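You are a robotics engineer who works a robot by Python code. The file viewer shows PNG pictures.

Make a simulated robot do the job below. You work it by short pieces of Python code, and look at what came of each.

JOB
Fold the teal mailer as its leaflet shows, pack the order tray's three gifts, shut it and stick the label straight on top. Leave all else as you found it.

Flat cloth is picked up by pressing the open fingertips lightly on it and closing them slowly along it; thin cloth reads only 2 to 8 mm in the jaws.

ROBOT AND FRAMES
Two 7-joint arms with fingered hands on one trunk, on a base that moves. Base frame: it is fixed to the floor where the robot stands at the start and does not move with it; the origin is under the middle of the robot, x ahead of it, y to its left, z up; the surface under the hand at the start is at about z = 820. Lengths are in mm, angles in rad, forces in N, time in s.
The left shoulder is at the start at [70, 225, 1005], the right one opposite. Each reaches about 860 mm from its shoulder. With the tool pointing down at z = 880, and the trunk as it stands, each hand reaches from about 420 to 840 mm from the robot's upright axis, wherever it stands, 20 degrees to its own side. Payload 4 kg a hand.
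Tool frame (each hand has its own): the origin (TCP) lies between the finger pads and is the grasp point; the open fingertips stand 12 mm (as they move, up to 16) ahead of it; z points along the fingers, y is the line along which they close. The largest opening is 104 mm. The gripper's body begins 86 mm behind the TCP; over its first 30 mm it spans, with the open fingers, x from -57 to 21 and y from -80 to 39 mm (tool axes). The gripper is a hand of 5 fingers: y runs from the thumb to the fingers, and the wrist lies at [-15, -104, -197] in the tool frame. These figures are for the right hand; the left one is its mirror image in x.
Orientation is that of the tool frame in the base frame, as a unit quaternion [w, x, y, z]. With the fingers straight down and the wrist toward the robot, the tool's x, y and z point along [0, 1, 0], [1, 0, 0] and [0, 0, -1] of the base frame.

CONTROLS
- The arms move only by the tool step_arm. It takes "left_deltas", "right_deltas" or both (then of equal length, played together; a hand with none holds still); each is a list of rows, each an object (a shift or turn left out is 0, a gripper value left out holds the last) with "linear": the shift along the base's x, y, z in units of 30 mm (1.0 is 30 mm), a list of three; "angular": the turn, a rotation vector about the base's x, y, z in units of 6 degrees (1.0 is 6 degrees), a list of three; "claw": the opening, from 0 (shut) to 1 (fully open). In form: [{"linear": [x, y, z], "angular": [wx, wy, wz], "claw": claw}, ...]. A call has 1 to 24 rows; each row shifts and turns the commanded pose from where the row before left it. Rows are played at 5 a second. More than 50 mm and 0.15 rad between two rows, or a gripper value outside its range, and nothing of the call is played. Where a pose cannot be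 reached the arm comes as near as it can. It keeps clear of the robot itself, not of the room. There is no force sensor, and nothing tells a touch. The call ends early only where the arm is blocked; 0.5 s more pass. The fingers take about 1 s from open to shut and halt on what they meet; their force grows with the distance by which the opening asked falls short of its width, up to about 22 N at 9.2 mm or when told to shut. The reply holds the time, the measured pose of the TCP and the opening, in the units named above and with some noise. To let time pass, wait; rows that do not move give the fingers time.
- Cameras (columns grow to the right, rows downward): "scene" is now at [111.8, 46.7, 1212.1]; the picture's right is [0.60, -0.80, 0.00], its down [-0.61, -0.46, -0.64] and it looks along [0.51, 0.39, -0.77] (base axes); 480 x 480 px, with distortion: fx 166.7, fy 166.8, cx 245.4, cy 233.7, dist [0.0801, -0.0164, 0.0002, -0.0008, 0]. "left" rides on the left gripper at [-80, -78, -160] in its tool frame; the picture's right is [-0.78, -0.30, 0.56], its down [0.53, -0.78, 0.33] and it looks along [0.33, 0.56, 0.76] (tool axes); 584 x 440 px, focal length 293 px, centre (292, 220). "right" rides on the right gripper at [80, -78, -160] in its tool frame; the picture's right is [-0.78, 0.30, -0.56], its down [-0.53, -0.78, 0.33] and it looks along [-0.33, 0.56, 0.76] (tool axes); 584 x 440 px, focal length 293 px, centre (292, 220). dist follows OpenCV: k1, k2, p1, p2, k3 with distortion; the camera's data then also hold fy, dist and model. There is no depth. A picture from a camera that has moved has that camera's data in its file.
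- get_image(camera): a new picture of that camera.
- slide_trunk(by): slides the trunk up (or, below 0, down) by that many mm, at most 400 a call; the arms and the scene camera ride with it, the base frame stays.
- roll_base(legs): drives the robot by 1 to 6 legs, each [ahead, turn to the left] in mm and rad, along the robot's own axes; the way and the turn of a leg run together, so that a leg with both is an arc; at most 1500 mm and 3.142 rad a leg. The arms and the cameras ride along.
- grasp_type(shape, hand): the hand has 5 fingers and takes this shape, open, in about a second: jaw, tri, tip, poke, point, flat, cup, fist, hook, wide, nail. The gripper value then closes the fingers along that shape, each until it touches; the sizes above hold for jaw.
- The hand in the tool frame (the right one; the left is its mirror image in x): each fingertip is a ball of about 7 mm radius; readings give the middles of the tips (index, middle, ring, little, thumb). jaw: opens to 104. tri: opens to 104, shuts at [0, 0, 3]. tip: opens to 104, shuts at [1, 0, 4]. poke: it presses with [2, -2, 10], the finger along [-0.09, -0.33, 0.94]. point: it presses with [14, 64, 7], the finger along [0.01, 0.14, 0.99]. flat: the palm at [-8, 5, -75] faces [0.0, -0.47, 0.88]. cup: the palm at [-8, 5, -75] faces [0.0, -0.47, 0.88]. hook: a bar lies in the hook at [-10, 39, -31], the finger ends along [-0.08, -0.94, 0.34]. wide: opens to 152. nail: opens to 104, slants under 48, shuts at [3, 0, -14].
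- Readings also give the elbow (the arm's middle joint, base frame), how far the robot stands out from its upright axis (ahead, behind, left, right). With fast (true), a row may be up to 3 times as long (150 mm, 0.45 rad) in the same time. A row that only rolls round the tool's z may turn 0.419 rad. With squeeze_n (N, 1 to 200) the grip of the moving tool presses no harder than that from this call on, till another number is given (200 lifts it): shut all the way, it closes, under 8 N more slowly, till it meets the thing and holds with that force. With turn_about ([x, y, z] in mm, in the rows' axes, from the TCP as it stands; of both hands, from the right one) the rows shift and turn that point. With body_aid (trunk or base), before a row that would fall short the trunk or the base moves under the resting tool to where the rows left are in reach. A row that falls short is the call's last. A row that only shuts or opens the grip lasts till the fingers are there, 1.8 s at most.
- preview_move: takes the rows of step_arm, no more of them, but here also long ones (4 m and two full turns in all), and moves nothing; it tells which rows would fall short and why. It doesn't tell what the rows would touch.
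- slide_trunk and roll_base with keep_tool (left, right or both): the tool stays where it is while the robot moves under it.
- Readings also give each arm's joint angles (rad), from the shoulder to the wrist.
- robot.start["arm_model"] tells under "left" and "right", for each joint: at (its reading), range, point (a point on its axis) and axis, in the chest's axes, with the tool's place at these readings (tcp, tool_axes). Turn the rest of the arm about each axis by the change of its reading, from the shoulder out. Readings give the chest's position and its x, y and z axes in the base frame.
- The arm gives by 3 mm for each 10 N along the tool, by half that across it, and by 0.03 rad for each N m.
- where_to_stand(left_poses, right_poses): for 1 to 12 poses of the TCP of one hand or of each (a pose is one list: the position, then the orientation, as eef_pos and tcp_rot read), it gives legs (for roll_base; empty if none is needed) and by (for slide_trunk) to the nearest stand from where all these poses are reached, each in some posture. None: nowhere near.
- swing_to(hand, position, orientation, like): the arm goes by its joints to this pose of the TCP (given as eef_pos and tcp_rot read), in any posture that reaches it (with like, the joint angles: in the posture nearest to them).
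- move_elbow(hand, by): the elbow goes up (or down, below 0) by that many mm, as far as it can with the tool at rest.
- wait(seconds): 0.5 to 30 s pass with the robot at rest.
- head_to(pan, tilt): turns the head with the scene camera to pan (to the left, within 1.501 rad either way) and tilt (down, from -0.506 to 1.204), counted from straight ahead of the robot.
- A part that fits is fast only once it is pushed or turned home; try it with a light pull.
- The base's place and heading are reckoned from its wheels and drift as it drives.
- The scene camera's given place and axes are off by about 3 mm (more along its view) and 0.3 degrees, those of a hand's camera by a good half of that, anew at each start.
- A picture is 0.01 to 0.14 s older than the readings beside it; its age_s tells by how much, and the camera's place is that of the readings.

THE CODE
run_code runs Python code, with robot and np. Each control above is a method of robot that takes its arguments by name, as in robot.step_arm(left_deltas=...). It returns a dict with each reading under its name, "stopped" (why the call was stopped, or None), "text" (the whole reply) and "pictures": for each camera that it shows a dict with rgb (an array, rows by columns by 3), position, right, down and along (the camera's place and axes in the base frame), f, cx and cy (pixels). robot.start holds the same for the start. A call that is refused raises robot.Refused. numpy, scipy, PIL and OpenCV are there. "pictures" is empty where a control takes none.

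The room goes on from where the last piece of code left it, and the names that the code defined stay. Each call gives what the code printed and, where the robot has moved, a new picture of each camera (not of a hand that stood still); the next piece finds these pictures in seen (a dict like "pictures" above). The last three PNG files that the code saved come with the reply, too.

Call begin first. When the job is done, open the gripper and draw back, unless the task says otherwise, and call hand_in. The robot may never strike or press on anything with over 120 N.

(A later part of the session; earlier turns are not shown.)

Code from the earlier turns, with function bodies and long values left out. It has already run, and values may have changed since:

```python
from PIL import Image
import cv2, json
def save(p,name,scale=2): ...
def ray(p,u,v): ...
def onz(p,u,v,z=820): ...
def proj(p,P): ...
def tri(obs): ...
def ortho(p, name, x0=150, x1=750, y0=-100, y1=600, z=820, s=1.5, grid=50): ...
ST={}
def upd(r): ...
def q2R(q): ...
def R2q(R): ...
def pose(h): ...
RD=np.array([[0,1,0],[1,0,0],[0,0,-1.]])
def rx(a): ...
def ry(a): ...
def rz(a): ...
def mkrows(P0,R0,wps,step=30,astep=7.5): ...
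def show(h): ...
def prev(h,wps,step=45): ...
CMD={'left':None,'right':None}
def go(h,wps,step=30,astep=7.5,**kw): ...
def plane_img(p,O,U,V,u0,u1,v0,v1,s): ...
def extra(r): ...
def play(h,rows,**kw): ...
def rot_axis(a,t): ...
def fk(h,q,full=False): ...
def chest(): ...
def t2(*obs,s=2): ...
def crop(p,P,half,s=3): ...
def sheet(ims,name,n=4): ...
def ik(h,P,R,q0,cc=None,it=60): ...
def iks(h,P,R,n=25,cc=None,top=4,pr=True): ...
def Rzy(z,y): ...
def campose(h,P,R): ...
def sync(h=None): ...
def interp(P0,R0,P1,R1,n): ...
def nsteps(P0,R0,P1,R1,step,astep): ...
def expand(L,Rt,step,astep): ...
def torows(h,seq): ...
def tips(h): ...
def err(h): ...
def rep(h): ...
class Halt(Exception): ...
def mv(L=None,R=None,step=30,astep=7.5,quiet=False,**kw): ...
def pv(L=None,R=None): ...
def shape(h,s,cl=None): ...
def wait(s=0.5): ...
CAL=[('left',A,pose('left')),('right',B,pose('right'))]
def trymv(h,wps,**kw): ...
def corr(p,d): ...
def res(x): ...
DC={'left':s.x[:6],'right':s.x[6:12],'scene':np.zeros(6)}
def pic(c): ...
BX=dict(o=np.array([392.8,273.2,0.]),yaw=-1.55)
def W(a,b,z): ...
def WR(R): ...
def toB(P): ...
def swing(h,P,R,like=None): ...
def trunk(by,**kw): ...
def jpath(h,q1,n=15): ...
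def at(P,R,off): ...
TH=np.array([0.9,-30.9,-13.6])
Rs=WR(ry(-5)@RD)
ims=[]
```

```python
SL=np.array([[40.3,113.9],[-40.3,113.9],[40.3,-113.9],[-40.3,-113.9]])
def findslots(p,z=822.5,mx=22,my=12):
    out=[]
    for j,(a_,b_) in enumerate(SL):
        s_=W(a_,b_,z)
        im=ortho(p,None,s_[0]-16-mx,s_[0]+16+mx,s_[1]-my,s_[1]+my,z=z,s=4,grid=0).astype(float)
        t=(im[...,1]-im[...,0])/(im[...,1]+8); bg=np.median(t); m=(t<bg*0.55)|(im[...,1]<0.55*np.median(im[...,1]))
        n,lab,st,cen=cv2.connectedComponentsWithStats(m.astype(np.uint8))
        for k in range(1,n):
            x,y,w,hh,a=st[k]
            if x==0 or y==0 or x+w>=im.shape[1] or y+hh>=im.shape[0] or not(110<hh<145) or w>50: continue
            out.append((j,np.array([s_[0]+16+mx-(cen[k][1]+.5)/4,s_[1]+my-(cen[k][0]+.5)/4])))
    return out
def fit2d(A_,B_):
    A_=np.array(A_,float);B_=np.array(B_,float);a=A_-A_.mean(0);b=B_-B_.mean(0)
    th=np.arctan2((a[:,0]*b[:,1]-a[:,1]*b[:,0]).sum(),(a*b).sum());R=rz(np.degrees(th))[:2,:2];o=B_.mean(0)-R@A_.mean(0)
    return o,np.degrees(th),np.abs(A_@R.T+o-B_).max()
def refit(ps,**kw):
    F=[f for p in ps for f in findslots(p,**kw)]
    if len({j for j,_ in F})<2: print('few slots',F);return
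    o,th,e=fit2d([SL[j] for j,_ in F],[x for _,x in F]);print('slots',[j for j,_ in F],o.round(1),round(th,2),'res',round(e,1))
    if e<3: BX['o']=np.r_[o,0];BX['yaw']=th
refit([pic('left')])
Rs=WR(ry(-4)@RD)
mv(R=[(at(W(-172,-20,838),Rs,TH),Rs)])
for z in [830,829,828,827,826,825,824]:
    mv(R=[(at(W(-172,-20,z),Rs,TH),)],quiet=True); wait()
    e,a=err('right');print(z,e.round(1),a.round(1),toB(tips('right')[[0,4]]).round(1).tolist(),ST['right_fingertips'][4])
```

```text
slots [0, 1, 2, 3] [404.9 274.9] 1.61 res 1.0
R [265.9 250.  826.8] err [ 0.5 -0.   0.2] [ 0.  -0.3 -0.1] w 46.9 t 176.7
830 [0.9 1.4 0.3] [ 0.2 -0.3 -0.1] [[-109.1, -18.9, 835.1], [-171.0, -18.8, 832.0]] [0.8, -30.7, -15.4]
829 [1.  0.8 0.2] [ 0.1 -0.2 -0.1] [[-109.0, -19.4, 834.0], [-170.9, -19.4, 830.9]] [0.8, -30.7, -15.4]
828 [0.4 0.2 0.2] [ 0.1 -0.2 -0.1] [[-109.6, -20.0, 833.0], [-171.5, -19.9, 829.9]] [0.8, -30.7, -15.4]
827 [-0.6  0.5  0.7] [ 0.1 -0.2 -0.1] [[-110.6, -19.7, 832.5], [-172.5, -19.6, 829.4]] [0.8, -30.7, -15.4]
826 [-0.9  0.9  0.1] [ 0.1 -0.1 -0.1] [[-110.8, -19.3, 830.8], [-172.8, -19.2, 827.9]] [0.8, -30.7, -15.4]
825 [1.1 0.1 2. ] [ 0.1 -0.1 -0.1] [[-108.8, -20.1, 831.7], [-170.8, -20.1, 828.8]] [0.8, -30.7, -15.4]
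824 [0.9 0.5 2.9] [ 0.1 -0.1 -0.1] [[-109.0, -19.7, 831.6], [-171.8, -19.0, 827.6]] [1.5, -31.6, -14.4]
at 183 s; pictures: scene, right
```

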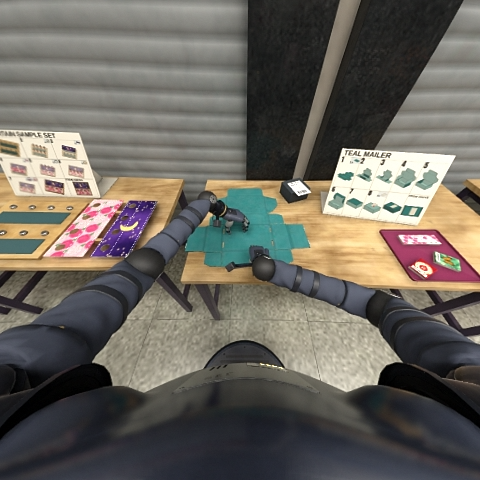

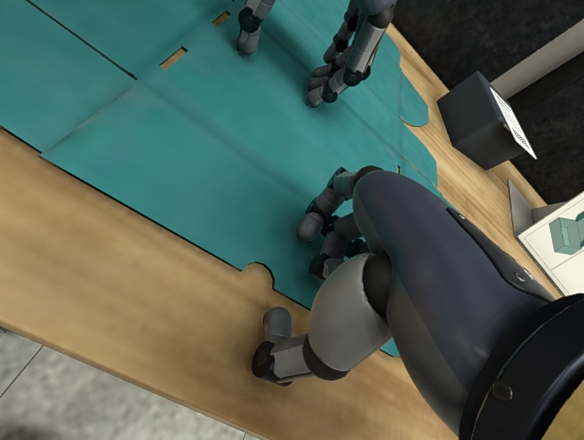

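```python
Rs=WR(ry(-8)@RD)
mv(L=[(W(35,50,830.5)*[0,0,1]+CMD['left'][0]*[1,1,0],)])
mv(R=[(at(W(-170,-26,832),Rs,TH),Rs),(at(W(-170,-26,825),Rs,TH),)])
ims=[]
for a_ in [-165,-162,-160,-158,-156,-154]:
    mv(R=[(at(W(a_,-26,825),Rs,TH),)],quiet=True); wait()
    e,a=err('right');print(a_,e.round(1),a.round(1),toB(tips('right')[[0,4]]).round(1).tolist(),err('left')[0].round(1))
    p=pic('right');ims.append(crop(p,tips('right')[4]+[10,10,0],60,3.6))
sheet(ims,'a.png',3)
refit([pic('left')])
```

```text
L [429.4 322.4 834.6] err [0.3 0.2 4.1] [-0.2 -0.3 -0. ] w 55.3 t 183.9
R [267.9 245.2 818.3] err [-0.3  1.1  2.5] [-0.  -0.   0.2] w 47.2 t 184.6
-165 [1.1 0.8 2.2] [0.  0.1 0.3] [[-102.4, -25.2, 836.1], [-164.3, -25.5, 828.6]] [0.2 0.3 4.1]
-162 [-1.1  0.9  0.7] [-0.   0.1  0.2] [[-101.5, -25.0, 834.6], [-163.5, -25.2, 827.1]] [0.1 0.3 4.2]
-160 [-0.5  1.   2. ] [0.  0.2 0.1] [[-98.9, -25.1, 835.8], [-160.9, -25.2, 828.4]] [0.1 0.3 4.2]
-158 [-1.9  2.1  1.9] [-0.1  0.2  0.2] [[-98.3, -23.7, 835.7], [-159.7, -24.1, 827.4]] [-0.   0.3  4.2]
-156 [-3.9  1.8  1.5] [-0.1  0.3  0.3] [[-98.2, -24.1, 835.3], [-161.2, -24.3, 827.0]] [-0.2  0.2  4.2]
-154 [-1.8  1.   2.4] [-0.1  0.2  0.2] [[-94.2, -24.9, 836.2], [-156.3, -24.7, 829.0]] [-0.4  0.2  4.2]
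slots [0, 1, 2, 3] [408.3 274.4] 1.92 res 1.2
at 191 s; pictures: scene, right, a.png
```

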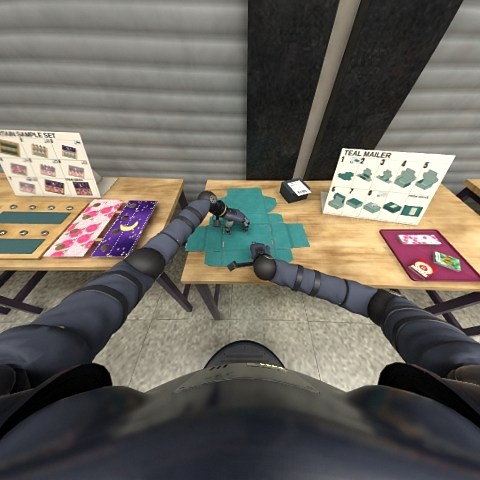

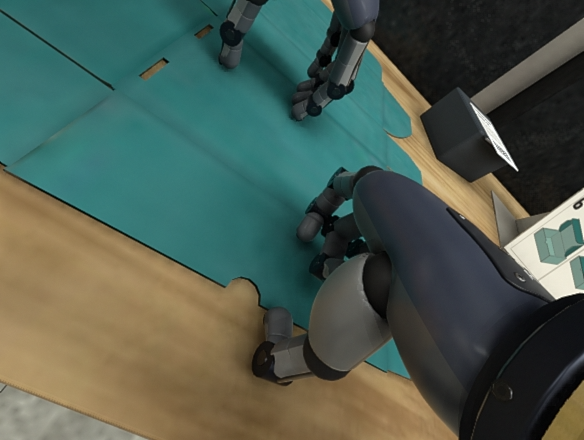

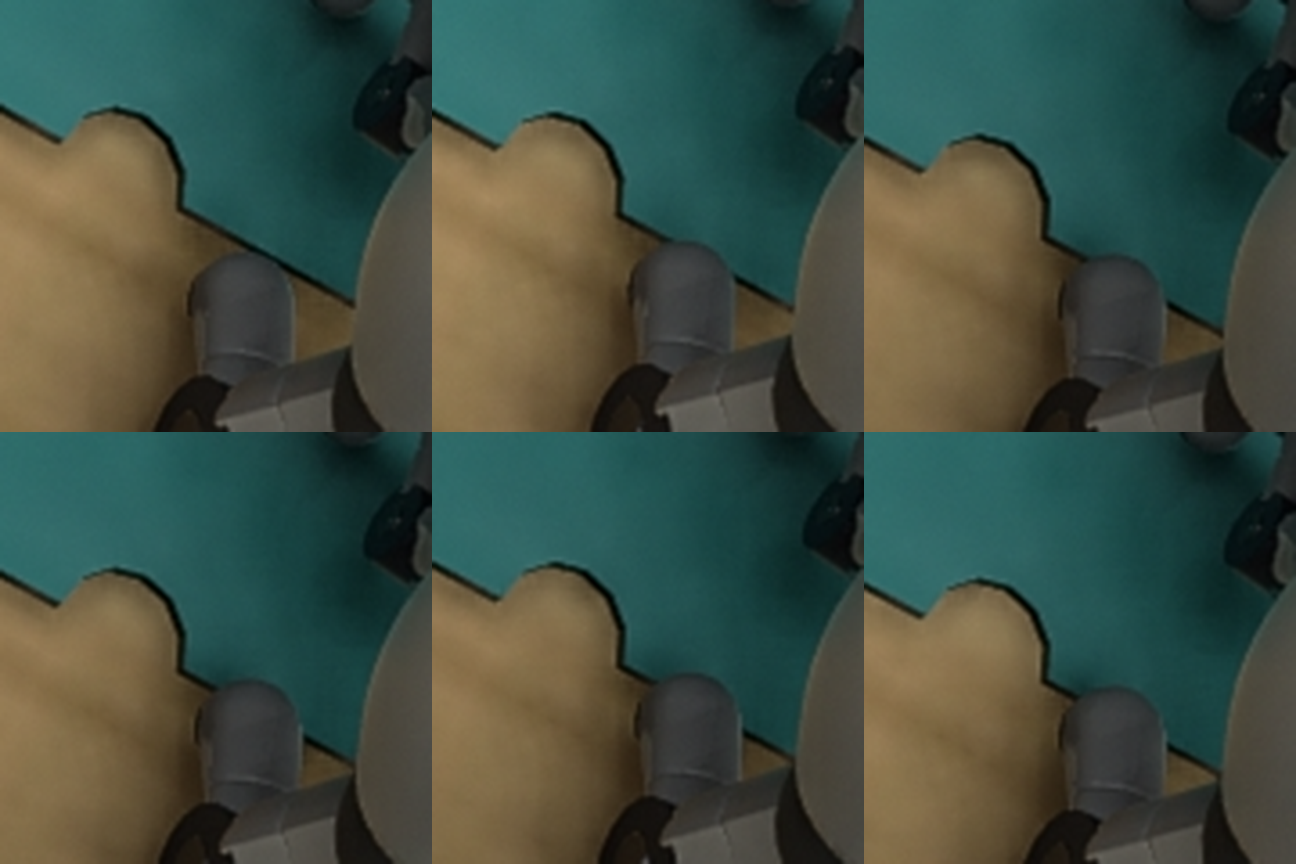

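```python
ims=[]
print(toB(tips('right')[4]))
for a_,z in [(-157.5,828),(-157,832),(-156.5,838)]:
    mv(R=[(at(W(a_,-26,z),Rs,TH),)],quiet=True,step=2); wait()
    e,a=err('right');print(a_,e.round(1),a.round(1),toB(tips('right')[[0,4]]).round(1).tolist(),err('left')[0].round(1))
    p=pic('right');ims.append(crop(p,tips('right')[4]+[10,10,0],60,3.6))
sheet(ims,'a.png',3)
```

```text
[-159.78483033  -23.26560548  829.03249438]
-157.5 [-1.6  0.1  0.1] [-0.3  0.   0.2] [[-97.5, -26.1, 837.0], [-159.6, -25.6, 829.6]] [-0.  -0.   4.1]
-157 [-0.2  1.7 -0.5] [-0.1 -0.1  0. ] [[-95.6, -24.7, 840.5], [-157.5, -24.4, 832.0]] [ 0.2 -0.   4.1]
-156.5 [ 0.5 -0.  -0.5] [-0.1 -0.1  0. ] [[-94.5, -26.5, 846.5], [-156.4, -26.3, 838.0]] [ 0.3 -0.1  4.1]
at 195 s; pictures: scene, right, a.png
```

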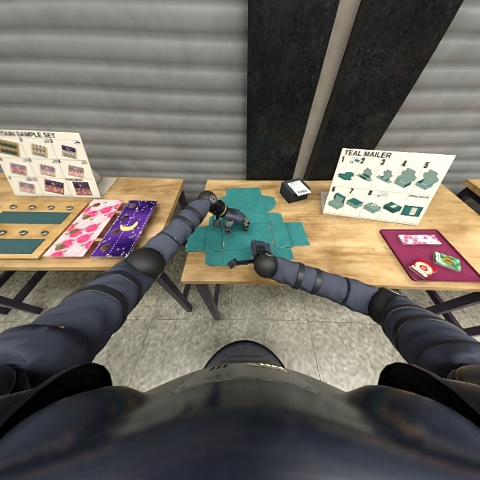

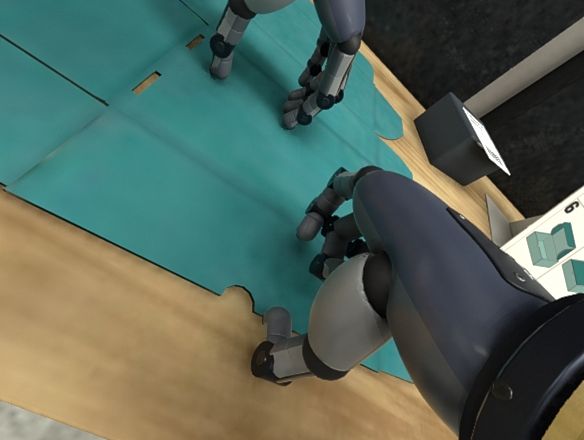

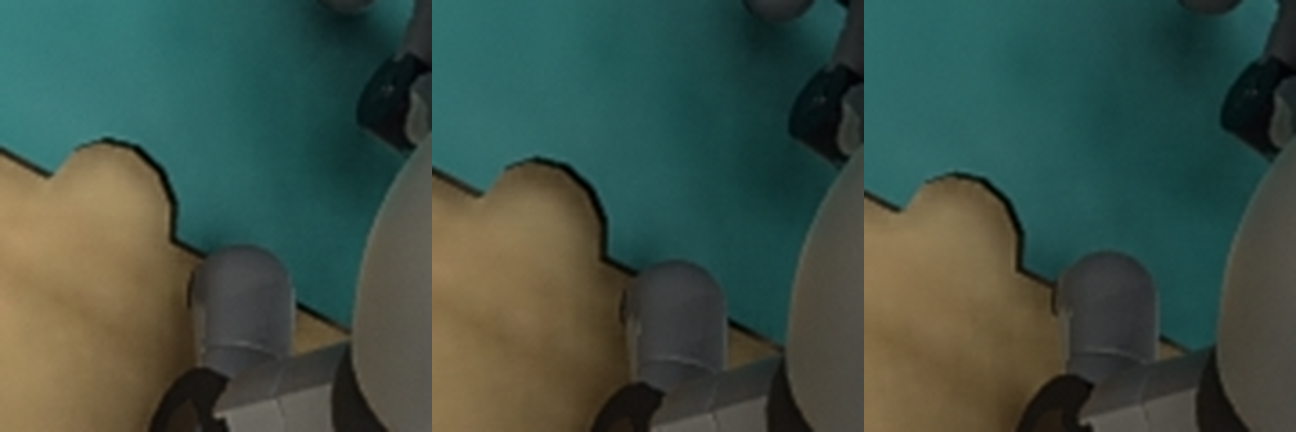

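```python
mv(R=[(at(W(-165,-26,880),Rs,TH),),(np.array([240,40,960.]),rz(15)@RD)])
refit([pic('left'),pic('right')])
def dragto(hs,o,yaw,step=12,astep=2):
    dR=rz(yaw-BX['yaw']);o=np.array([o[0],o[1],0.]);n=int(max(1,abs(yaw-BX['yaw'])//10+1));w={}
    for h in hs:
        P,R=CMD[h];w['L' if h=='left' else 'R']=[(BX['o']+(o-BX['o'])*t+rz((yaw-BX['yaw'])*t)@(P-BX['o']),rz((yaw-BX['yaw'])*t)@R) for t in np.arange(1,n+1)/n]
    if not pv(**w): raise Halt()
    mv(**w,step=step,astep=astep);BX['o']=o;BX['yaw']=yaw
mv(L=[(CMD['left'][0]+[0,0,1.5],)])
dragto(['left'],[370,275],0.5)
wait();refit([pic('left'),pic('right')])
```

```text
R [239.4  40.  958.4] err [-0.6  0.  -1.6] [ 0.5 -0.3 -0. ] w 47.1 t 197.5
slots [0, 1, 2, 3, 2, 3] [411.2 274.1] 3.06 res 1.3
L [429.3 322.1 834.7] err [ 0.2 -0.1  2.7] [-0.2 -0.4 -0. ] w 55.4 t 197.9
PV ['every row is in reach']
L [390.3 322.5 834.2] err [0.2 0.2 2.2] [-0.1 -0.6  0. ] w 56.2 t 199.2
few slots []
at 200 s; pictures: scene, right, left
```

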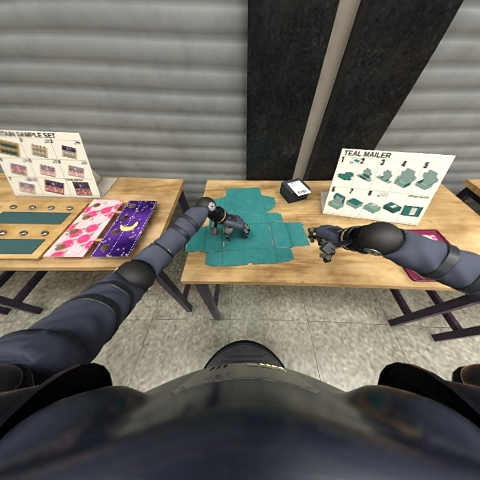

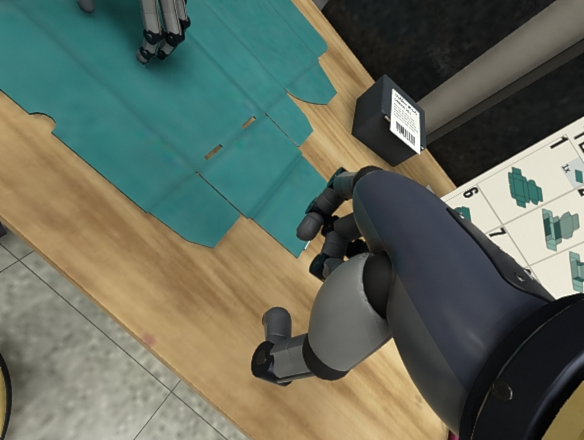

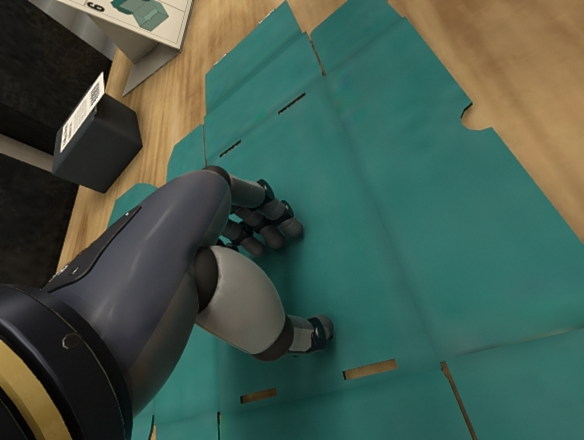

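```python
BX['o']=np.array([405,274.,0]);BX['yaw']=3
refit([pic('left'),pic('right')])
mv(L=[(CMD['left'][0]+[0,0,25],)])
mv(L=[(W(20,30,856),WR(rz(-80)@RD),1.0),(None,None,1.0)]);wait()
print(ST['left_fingertips'])
mv(L=[(W(20,30,838),)]);mv(L=[(W(20,30,831),)],step=3);wait();rep('left');print(tips('left').round(1))
refit([pic('left'),pic('right')])
o0=BX['o'].copy()
dragto(['left'],BX['o'][:2]+[-15,0],BX['yaw'],step=5)
wait();refit([pic('left'),pic('right')])
```

```text
slots [0, 1, 2, 3, 2, 3] [409.9 274. ] 3.25 res 1.4
L [389.  322.1 855.5] err [-1.1 -0.2 -1.5] [-0.   0.1  0.1] w 57.6 t 200.4
L [428.  304.6 856.9] err [-0.2 -0.5  0.9] [-0.1  0.1 -0. ] w 97.7 t 201.5
[[-6.2, 57.0, 3.1], [10.3, 59.3, 4.2], [27.8, 60.4, 1.1], [42.2, 54.8, -17.6], [-1.0, -58.7, 1.4]]
L [428.1 306.1 837.5] err [-0.1  1.  -0.5] [-0.3  0.2 -0. ] w 97.7 t 203.1
L [428.2 304.8 834.1] err [ 0.  -0.3  3.1] [-0.5 -0.1 -0.2] w 97.7 t 204.2
L [428.1 304.9 833.7] err [-0.1 -0.2  2.7] [-0.6 -0.1 -0.2] w 97.5 t 204.9
[[435.  247.9 831.2]
 [451.6 249.4 830.1]
 [468.9 252.4 833.2]
 [481.6 260.9 853.3]
 [413.8 361.8 831.7]]
slots [0, 1, 2, 3, 2, 3] [411.3 274.3] 3.14 res 1.7
PV ['every row is in reach']
L [413.4 305.2 833.9] err [0.2 0.1 2.9] [-0.5 -0.3 -0. ] w 98.0 t 207.0
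slots [0, 1, 2, 3, 2, 3] [410.4 273.1] 3.08 res 1.0
at 208 s; pictures: scene, left
```

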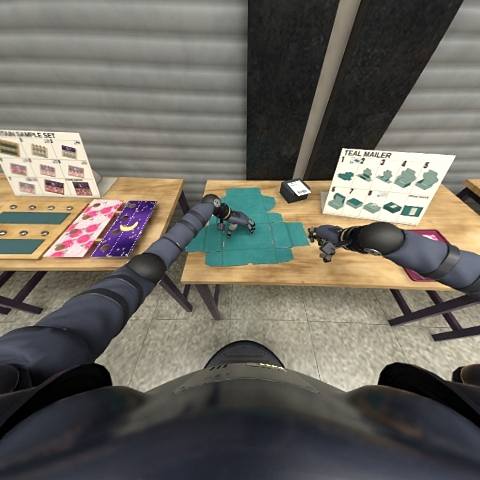

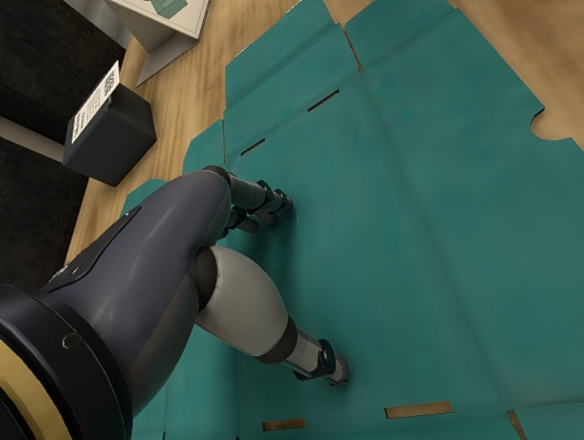

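```python
mv(L=[(CMD['left'][0]+[0,0,90],)])
shape('left','flat');shape('right','flat')
print(ST['left_fingertips'],ST['right_fingertips'])
FM={'right':np.array([-10.8,101.7,-16.5]),'left':np.array([10.8,101.7,-16.5])}
Rl=WR(rz(-25)@ry(10)@rx(7)@RD);Rr=WR(rz(25)@ry(10)@rx(-7)@RD)
for h,R in(('left',Rl),('right',Rr)): print((np.array(ST[h+'_fingertips'])-FM[h])@R.T[:,2])
wl=[(at(W(45,75,890),Rl,FM['left']),Rl),(at(W(45,75,840),Rl,FM['left']),)]
wr=[(at(W(45,-75,890),Rr,FM['right']),Rr),(at(W(45,-75,840),Rr,FM['right']),)]
for h,w in (('left',wl),('right',wr)):
    print(h,'cam',toB(campose(h,w[1][0],w[0][1])['position']).round())
pv(L=wl,R=wr)
```

```text
L [413.  305.1 921.9] err [-0.2 -0.   0.9] [-0.1 -0.  -0. ] w 97.7 t 211.4
[[-12.4, 96.0, -23.8], [11.3, 106.0, -19.8], [31.7, 96.3, -23.9], [54.9, 76.0, -37.3], [-40.4, 58.0, -47.6]] [[10.3, 93.2, -21.7], [-10.6, 99.4, -13.6], [-32.7, 90.9, -18.7], [-55.3, 65.8, -26.9], [48.9, 52.2, -46.5]]
[ 5.34089009  2.53896335 10.67933061 30.08686304 31.84273842]
[ 4.02646152 -2.45926749  6.65421948 21.74042329 30.75453206]
left cam [-140.   43. 1001.]
right cam [-140.  -43. 1001.]
PV ['every row is in reach']
at 213 s; pictures: scene, right, left
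```

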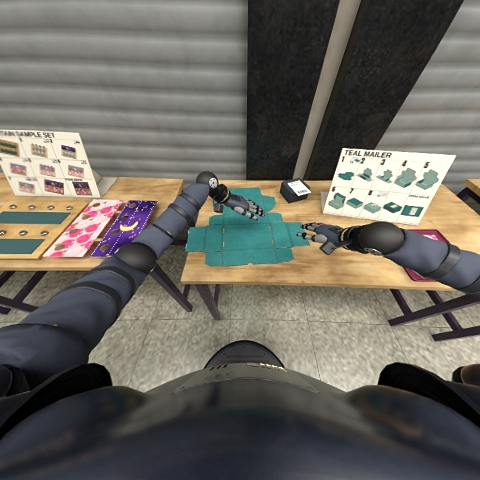

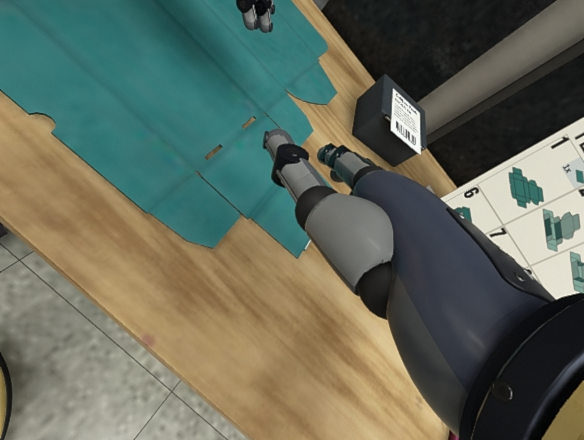

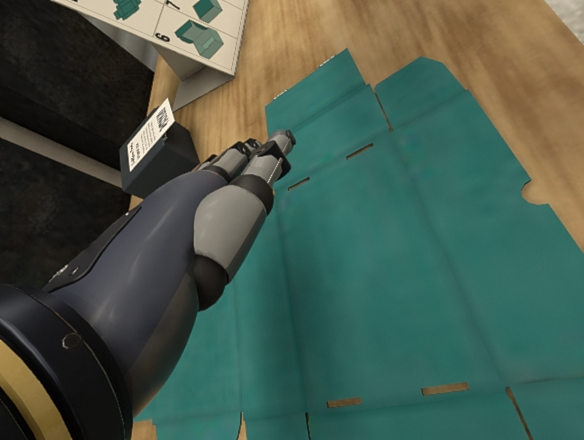

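```python
FM={h:np.array(ST[h+'_fingertips'][1]) for h in('left','right')}
wl=[(at(W(45,95,890),Rl,FM['left']),Rl),(at(W(45,95,838),Rl,FM['left']),)]
wr=[(at(W(45,-95,890),Rr,FM['right']),Rr),(at(W(45,-95,838),Rr,FM['right']),)]
if pv(L=wl,R=wr): mv(L=wl,R=wr)
for z in (832,828,825):
    mv(L=[(at(W(45,95,z),Rl,FM['left']),)],R=[(at(W(45,-95,z),Rr,FM['right']),)],step=3);wait()
    print(z,tips('left')[:3,2].round(1),tips('right')[:3,2].round(1))
refit([pic('left'),pic('right')])
dragto(['left','right'],BX['o'][:2]+[-15,0],BX['yaw'],step=5)
wait();refit([pic('left'),pic('right')])
```

```text
PV ['every row is in reach']
L [347.3 403.5 835.3] err [ 0.6  1.  -0.4] [ 0.   0.1 -0. ] w 0.0 t 216.6
R [367.5 141.  839.8] err [-0.1 -0.2 -0.9] [0. 0. 0.] w 0.1 t 216.6
L [346.6 402.7 829.8] err [-0.1  0.2  0.1] [ 0.   0.1 -0. ] w 0.0 t 217.5
R [367.2 140.1 834.5] err [-0.4 -1.1 -0.2] [0. 0. 0.] w 0.1 t 217.5
832 [834.5 831.7 839.8] [841.4 835.9 844.5]
L [348.3 403.6 826.1] err [1.6 1.1 0.4] [ 0. -0. -0.] w 0.0 t 218.6
R [367.  140.6 830.9] err [-0.6 -0.6  0.2] [ 0.   0.  -0.1] w 0.1 t 218.6
828 [831.6 828.9 837.1] [837.9 832.4 841. ]
L [346.6 402.  823.2] err [-0.1 -0.5  0.5] [-0.1 -0.5  0. ] w 0.0 t 219.8
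R [366.9 141.9 828.7] err [-0.7  0.7  1. ] [-0.  -0.1  0. ] w 0.1 t 219.8
825 [829.1 827.3 834.5] [835.8 830.3 838.9]
slots [1, 3] [411.  273.3] 2.95 res 0.1
PV ['every row is in reach']
L [332.4 402.  823.9] err [ 0.7 -0.5  1.2] [-0.1 -0.7  0. ] w 0.0 t 221.4
R [351.4 140.7 826.2] err [-1.2 -0.5 -1.5] [ 0.1 -0.1  0. ] w 0.1 t 221.4
slots [1, 3] [410.3 273.8] 3.4 res 0.0
at 222 s; pictures: scene, right, left
```

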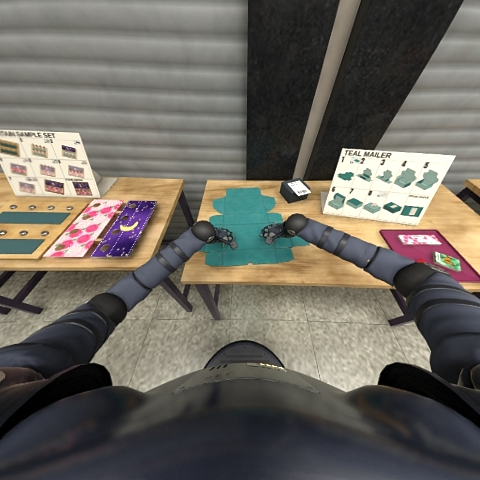

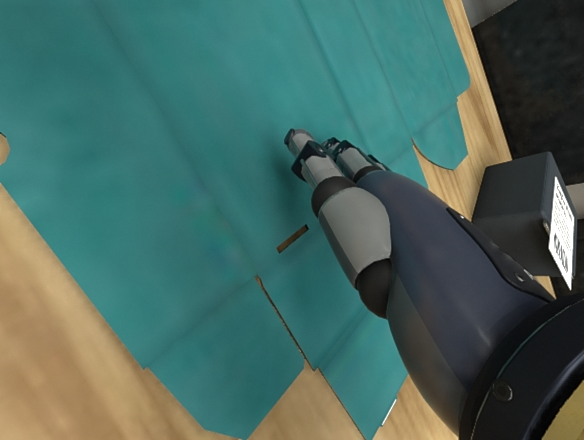

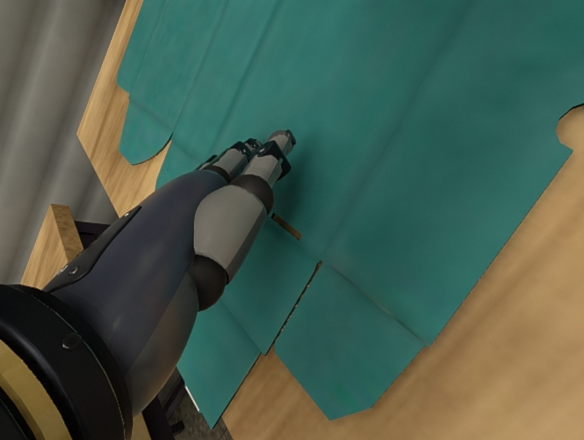

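```python
mv(L=[(CMD['left'][0]+[0,0,-3],)],R=[(CMD['right'][0]+[0,0,-7],)],step=3);wait();rep('left');rep('right')
print(tips('left')[:3,2].round(1),tips('right')[:3,2].round(1))
dragto(['left','right'],BX['o'][:2]+[-12,0],BX['yaw'],step=4)
wait();refit([pic('left'),pic('right')])
```

```text
L [332.3 402.9 823.7] err [0.6 0.4 4. ] [-0.3 -1.2 -0. ] w 0.0 t 223.0
R [352.  141.6 823.8] err [-0.6  0.4  3.1] [ 0.3 -0.8 -0.1] w 0.1 t 223.0
L [332.3 402.9 823.7] err [0.6 0.4 4. ] [-0.3 -1.2 -0. ] w 0.0 t 223.5
R [352.3 141.8 824.1] err [-0.3  0.6  3.4] [ 0.3 -0.9  0. ] w 0.1 t 223.5
[830.9 827.8 836.4] [832.6 828.6 835.9]
PV ['every row is in reach']
L [322.5 403.7 822.7] err [2.8 1.2 3. ] [-0.3 -1.2 -0. ] w 0.0 t 224.6
R [342.4 142.1 822.9] err [1.8 0.9 2.2] [ 0.3 -0.8 -0.2] w 0.1 t 224.6
few slots [(3, array([376.27297512, 157.26059643]))]
at 225 s; pictures: scene, right, left
```

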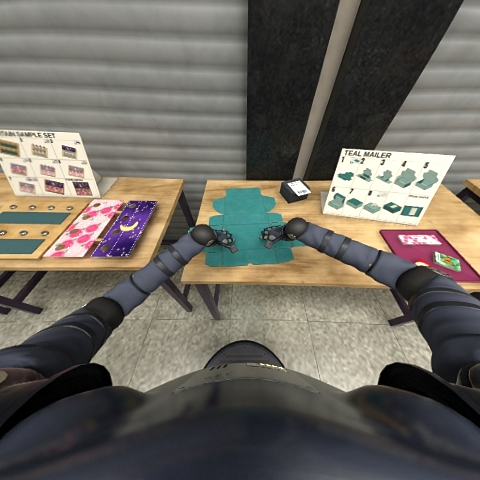

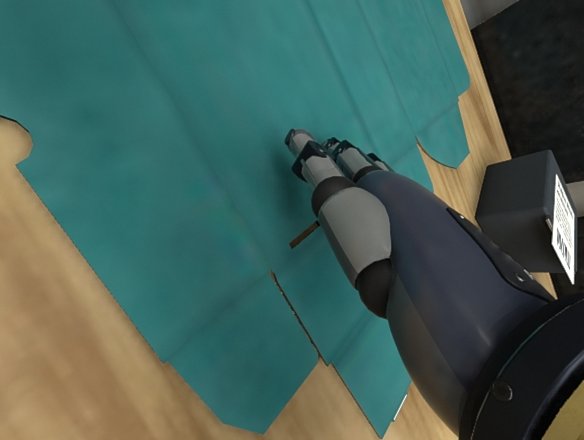

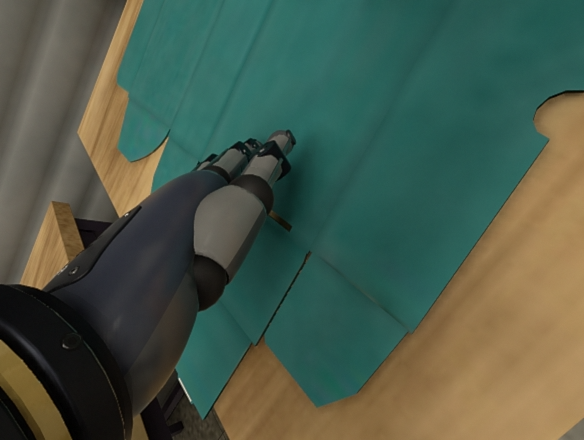

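```python
BX['o']=np.array([410.5,273.8,0]);BX['yaw']=3.2
mv(L=[(CMD['left'][0]+[0,20,90],)],R=[(CMD['right'][0]+[0,-20,90],)])
shape('left','nail',0.45);shape('right','nail',0.45)
wait();print(ST['left_fingertips'],ST['right_fingertips'])
refit([pic('left'),pic('right')])
IX={h:np.array(ST[h+'_fingertips'][0]) for h in('left','right')}
Rl=WR(rz(-3)@ry(8)@RD);Rr=WR(rz(-3)@ry(8)@RD)
wl=[(at(W(90,232,900),Rl,IX['left']),Rl),(at(W(90,232,836),Rl,IX['left']),)]
wr=[(at(W(90,-232,900),Rr,IX['right']),Rr),(at(W(90,-232,836),Rr,IX['right']),)]
if pv(L=wl,R=wr): mv(L=wl,R=wr)
for z in (830,828,826):
    mv(L=[(at(W(90,232,z),Rl,IX['left']),)],R=[(at(W(90,-232,z),Rr,IX['right']),)],step=3);wait()
    print(z,toB(tips('left')[[0,4]]).round(1).tolist(),toB(tips('right')[[0,4]]).round(1).tolist())
```

```text
L [319.4 423.1 910.9] err [-0.3  0.6  1.2] [0.1 0.  0.1] w 0.0 t 226.5
R [340.4 121.3 911.6] err [-0.2  0.1  0.9] [-0.1 -0.1 -0. ] w 0.1 t 226.5
[[-1.4, 30.5, -13.7], [8.8, -3.5, -46.7], [24.8, -7.3, -55.0], [37.1, -7.5, -60.8], [-0.8, -30.3, -13.6]] [[0.3, 30.2, -13.5], [-8.9, -4.5, -47.5], [-25.3, -7.1, -55.8], [-36.6, -8.8, -61.5], [1.1, -31.2, -13.9]]
slots [0, 1, 2, 3] [408.4 273.8] 3.38 res 0.8
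PV ['every row is in reach']
L [451.1 512.8 825.7] err [-1.3  0.9 -1. ] [-0.2  0.3  0.2] w 45.3 t 234.8
R [479.3  47.5 826. ] err [-0.9  0.5 -0.8] [ 0.3  0.2 -0.1] w 46.9 t 234.8
L [452.6 511.6 821.2] err [ 0.2 -0.3  0.5] [-0.2  0.3  0.2] w 45.3 t 235.6
R [480.   47.3 820. ] err [-0.2  0.3 -0.8] [ 0.3  0.2 -0.1] w 46.9 t 235.6
830 [[90.2, 231.7, 830.4], [30.1, 235.4, 839.0]] [[89.9, -231.6, 829.2], [29.3, -227.5, 838.3]]
L [451.5 512.1 818.4] err [-0.9  0.2 -0.3] [-0.2  0.2  0.1] w 45.3 t 236.7
R [479.8  46.3 818.9] err [-0.4 -0.7  0.1] [ 0.3  0.2 -0.1] w 46.9 t 236.7
828 [[89.1, 232.6, 827.6], [29.0, 236.2, 836.2]] [[89.8, -232.9, 827.6], [29.2, -228.8, 836.7]]
L [452.3 511.5 816.5] err [-0.1 -0.4 -0.2] [-0.3  0.1  0.1] w 45.2 t 238.2
R [480.9  47.7 817. ] err [0.7 0.7 0.2] [ 0.3  0.2 -0.1] w 46.9 t 238.2
826 [[89.4, 231.5, 826.8], [29.7, 235.2, 834.7]] [[90.5, -231.2, 826.7], [29.9, -227.2, 835.6]]
at 239 s; pictures: scene, right, left
```

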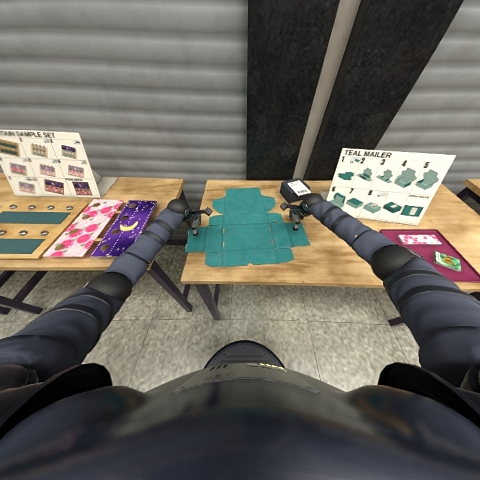

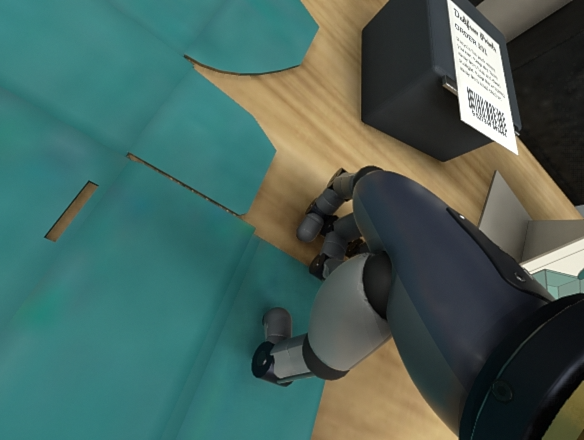

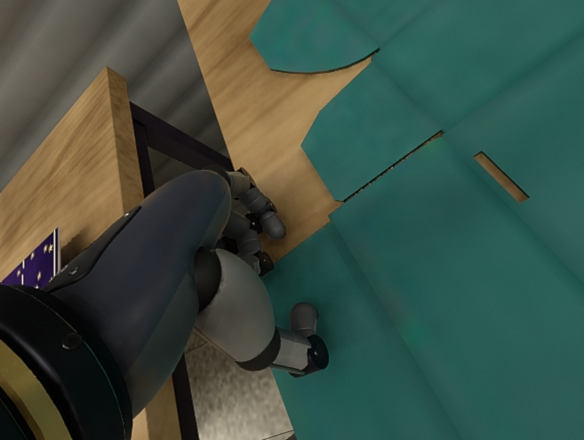

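```python
mv(L=[(at(W(90,232,825.3),Rl,IX['left']),),(at(W(78,232,825.3),Rl,IX['left']),)],R=[(at(W(90,-232,825.3),Rr,IX['right']),),(at(W(78,-232,825.3),Rr,IX['right']),)],step=4)
dragto(['left','right'],[368,274],-1.0,step=6,astep=1)
wait();refit([pic('left'),pic('right')])
print(toB(tips('left')[0]),toB(tips('right')[0]))
```

```text
L [439.8 511.9 817.3] err [-0.7  0.7  1.3] [-0.1 -0.1  0. ] w 45.3 t 240.0
R [467.8  46.5 817.8] err [-0.4  0.2  1.7] [ 0.3 -0.1 -0.2] w 47.2 t 240.0
PV ['every row is in reach']
L [419.6 509.6 817.9] err [1.5 1.4 1.9] [-0.1 -0.4  0.1] w 44.5 t 242.5
R [410.5  40.7 818.3] err [ 0.3 -1.9  2.2] [-0.  -0.1  0. ] w 47.2 t 242.5
slots [0, 2] [370.1 276.2] -0.69 res 1.3
[ 77.84433454 231.40811896 827.93497858] [  76.35501677 -236.16884622  828.18645602]
at 243 s; pictures: scene, right, left
```

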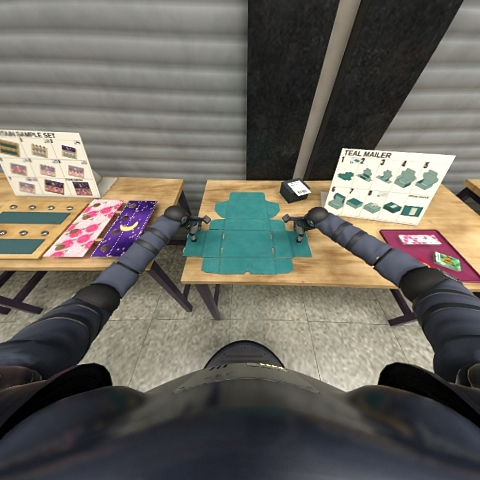

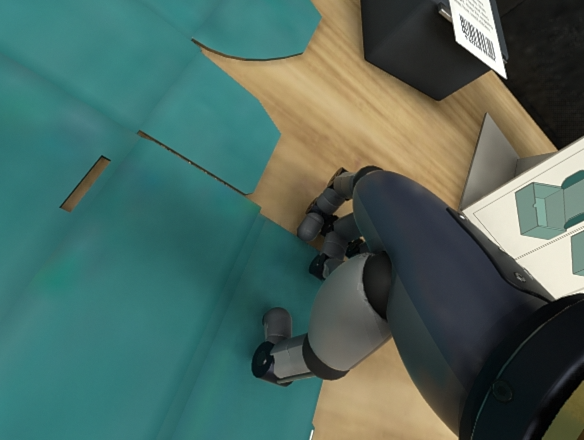

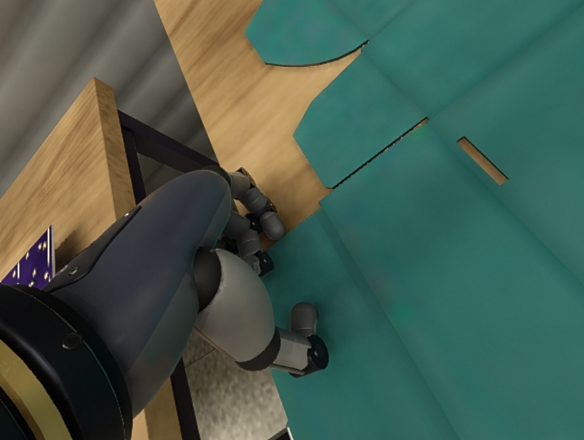

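```python
mv(L=[(CMD['left'][0]+[0,0,0.6],)],R=[(CMD['right'][0]+[0,0,0.6],)])
dragto(['left','right'],[231,274],-1.2,step=9,astep=1)
wait();refit([pic('left'),pic('right')])
mv(L=[(CMD['left'][0]+[6,0,0],),(CMD['left'][0]+[6,0,110],)],R=[(CMD['right'][0]+[6,0,0],),(CMD['right'][0]+[6,0,110],)])
def roll(legs,**kw):
    r=upd(robot.roll_base(legs=legs,**kw)); ex=extra(r)
    if ex or r['stopped']: print('NOTE',ex,r['stopped'])
    wait(); sync(); print('base',ST['robot x, y, heading'])
roll([[-90,0]])
refit([pic('left'),pic('right')])
upd(robot.head_to(pan=0,tilt=0.9))
ortho(pic('scene'),'a.png',0,700,-100,650,z=822,s=1.3)
```

```text
L [418.8 509.3 818. ] err [0.7 1.1 1.4] [-0.  -0.3  0.1] w 45.3 t 243.6
R [410.6  40.5 818.4] err [ 0.4 -2.1  1.7] [-0.  -0.1  0.2] w 46.6 t 243.6
PV ['every row is in reach']
L [282.  505.1 817.3] err [ 0.9 -0.5  0.7] [ 0.  -0.   0.1] w 48.0 t 247.2
R [269.1  38.3 817.5] err [ 0.1 -1.7  0.8] [ 0.  -0.2  0.4] w 46.5 t 247.2
slots [0, 2] [229.3 277.5] -2.09 res 1.1
L [286.3 505.3 924.6] err [-0.8 -0.3 -2. ] [0.  0.1 0.1] w 45.7 t 249.2
R [274.   40.1 927.3] err [-1.   0.1  0.6] [-0.1 -0.1  0.3] w 47.6 t 249.2
base [-292.5, 293.3, -0.018]
slots [0, 1, 2, 3] [230.7 275.5] -1.55 res 2.1
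at 252 s; pictures: scene, right, left, a.png
```

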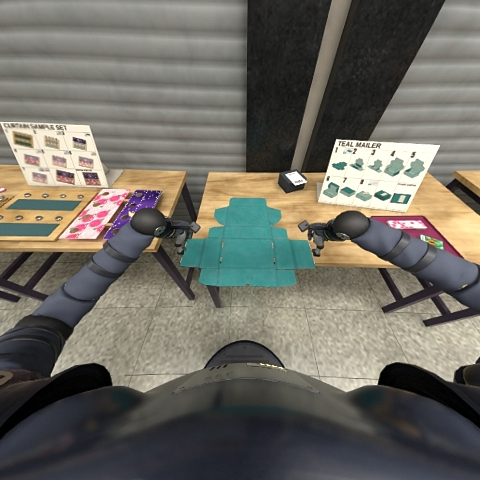

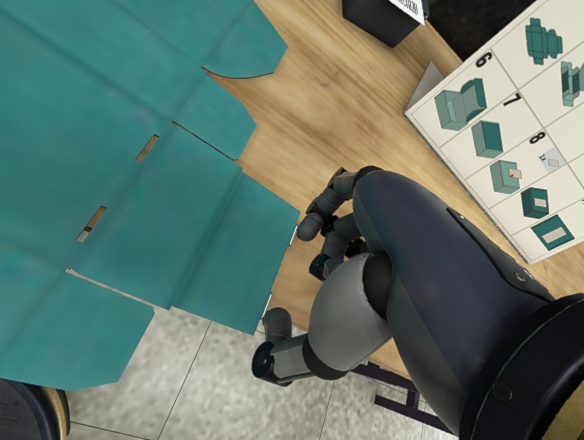

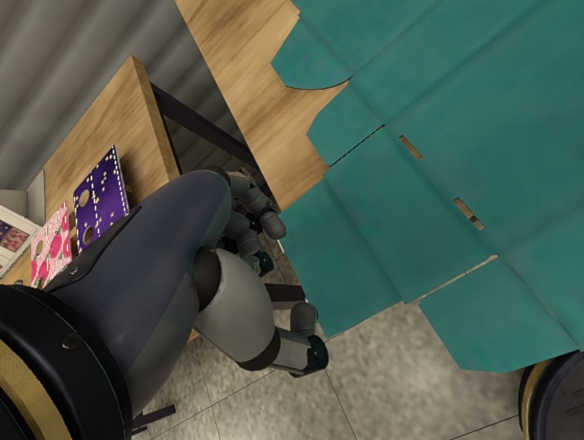

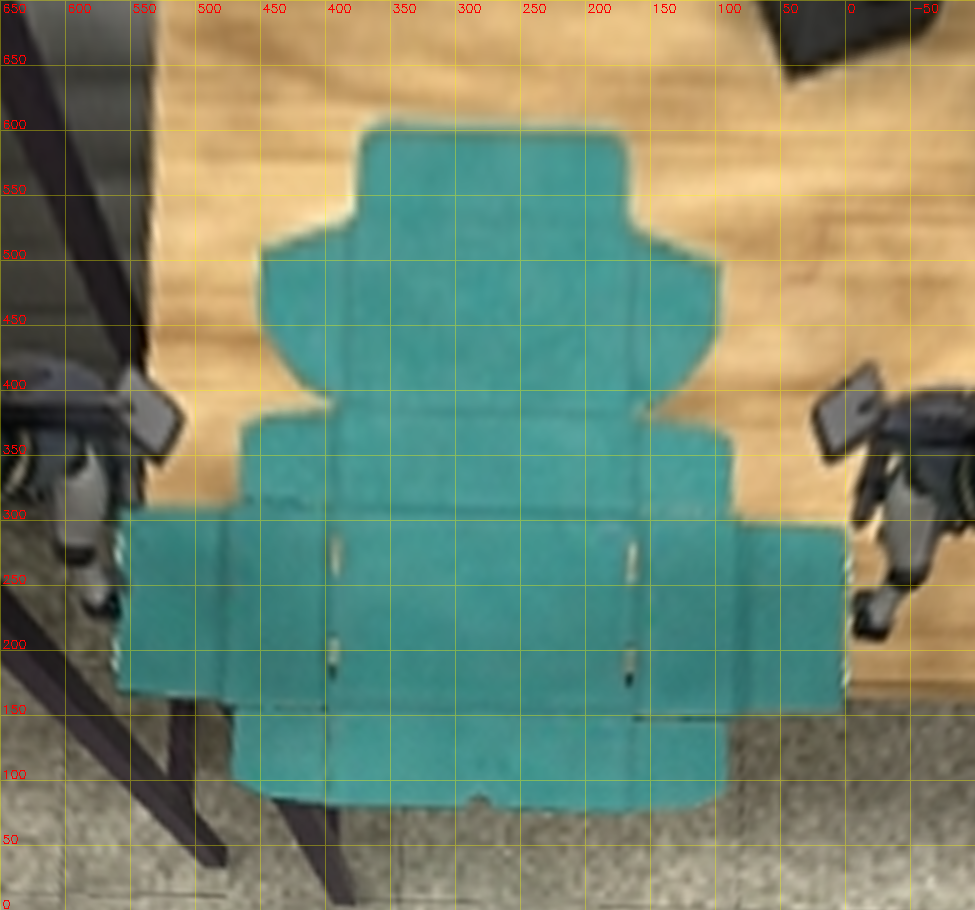

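```python
ZB=821.0
# name: parent, hinge point (flat a,b), outward direction, outline
PAN={'base':(None,None,None,[(-78,-119),(78,-119),(78,119),(-78,119)]),
 'front':('base',(-78,0),(-1,0),[(-78,-117),(-155,-117),(-155,-11),(-144,0),(-155,11),(-155,117),(-78,117)]),
 'back':('base',(78,0),(1,0),[(78,-117),(155,-117),(155,117),(78,117)]),
 'lid':('back',(155,0),(1,0),[(155,-108.5),(304,-108.5),(304,108.5),(155,108.5)]),
 'tuck':('lid',(304,0),(1,0),[(304,-104),(358,-104),(371,-99),(377,-85),(377,85),(371,99),(358,104),(304,104)])}
for s_,n in((1,'L'),(-1,'R')):
    f=lambda pts:[(a,b*s_) for a,b in pts]
    PAN['fe'+n]=('front',(0,117*s_),(0,s_),f([(-80,117),(-80,186),(-83,188),(-136,188),(-149,163),(-152,117)]))
    PAN['be'+n]=('back',(0,117*s_),(0,s_),f([(80,117),(80,186),(83,188),(136,188),(149,163),(152,117)]))
    PAN['w'+n]=('lid',(0,108.5*s_),(0,s_),f([(156,108.5),(160,125),(172,143),(192,160),(219,176),(274,176),(296,108.5)]))
    PAN['so'+n]=('base',(0,119*s_),(0,s_),f([(-78,119),(-78,197.5),(78,197.5),(78,119)]))
    PAN['sp'+n]=('so'+n,(0,197.5*s_),(0,s_),f([(-74,197.5),(-74,203.5),(74,203.5),(74,197.5)]))
    PAN['si'+n]=('sp'+n,(0,203.5*s_),(0,s_),f([(-74,203.5),(-71,278.5),(-54,278.5),(-52,281.5),(-28,281.5),(-26,278.5),(26,278.5),(28,281.5),(52,281.5),(54,278.5),(71,278.5),(74,203.5)]))
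ANG={k:0. for k in PAN}
def Tpan(k,ang=None):
    ang=ang or ANG
    par,hp,d,_=PAN[k]
    if par is None: return rz(BX['yaw'])@BX.get('tilt',np.eye(3)),BX['o']+[0,0,ZB]
    Rp,tp=Tpan(par,ang);hp=np.array([*hp,0.]);ax=np.cross([*d,0.],[0,0,1.]);Rh=rot_axis(ax,np.radians(ang[k]))
    return Rp@Rh,tp+Rp@(hp-Rh@hp)
def PP(k,a,b,n=0,ang=None):
    R,t=Tpan(k,ang);return R@np.array([a,b,n],float)+t
def overlay(p,ang=None,s=2,keys=None,pts=()):
    im=np.array(Image.fromarray(p['rgb']).resize((p['rgb'].shape[1]*s,p['rgb'].shape[0]*s),Image.LANCZOS))
    for k in (keys or PAN):
        R,t=Tpan(k,ang);o=np.array([(a,b,0) for a,b in PAN[k][3]],float)@R.T+t;o=np.vstack([o,o[:1]])
        P=np.vstack([o[i]+(o[i+1]-o[i])*np.linspace(0,1,8)[:,None] for i in range(len(o)-1)])
        ok=(P-p['position'])@p['along']>20;uv=(proj(p,P)+.5)*s-.5;ok&=np.abs(uv).max(1)<4000
        for i in range(len(P)-1):
            if ok[i] and ok[i+1]: cv2.line(im,tuple(int(x) for x in uv[i]),tuple(int(x) for x in uv[i+1]),(255,60,60),1,cv2.LINE_AA)
    for P in pts:
        u,v=(proj(p,P)+.5)*s-.5;cv2.circle(im,(int(u),int(v)),3,(255,255,0),-1)
    return Image.fromarray(im)
overlay(pic('left')).save('a.png');overlay(pic('right')).save('b.png')
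b0=dict(BX);BX['o']=np.array([392.8,273.2,0]);BX['yaw']=-1.55
overlay(corr(CAL[13][1],DC['left'])).save('c.png');BX.update(b0)
```

```text
at 252 s; pictures: a.png, b.png, c.png
```

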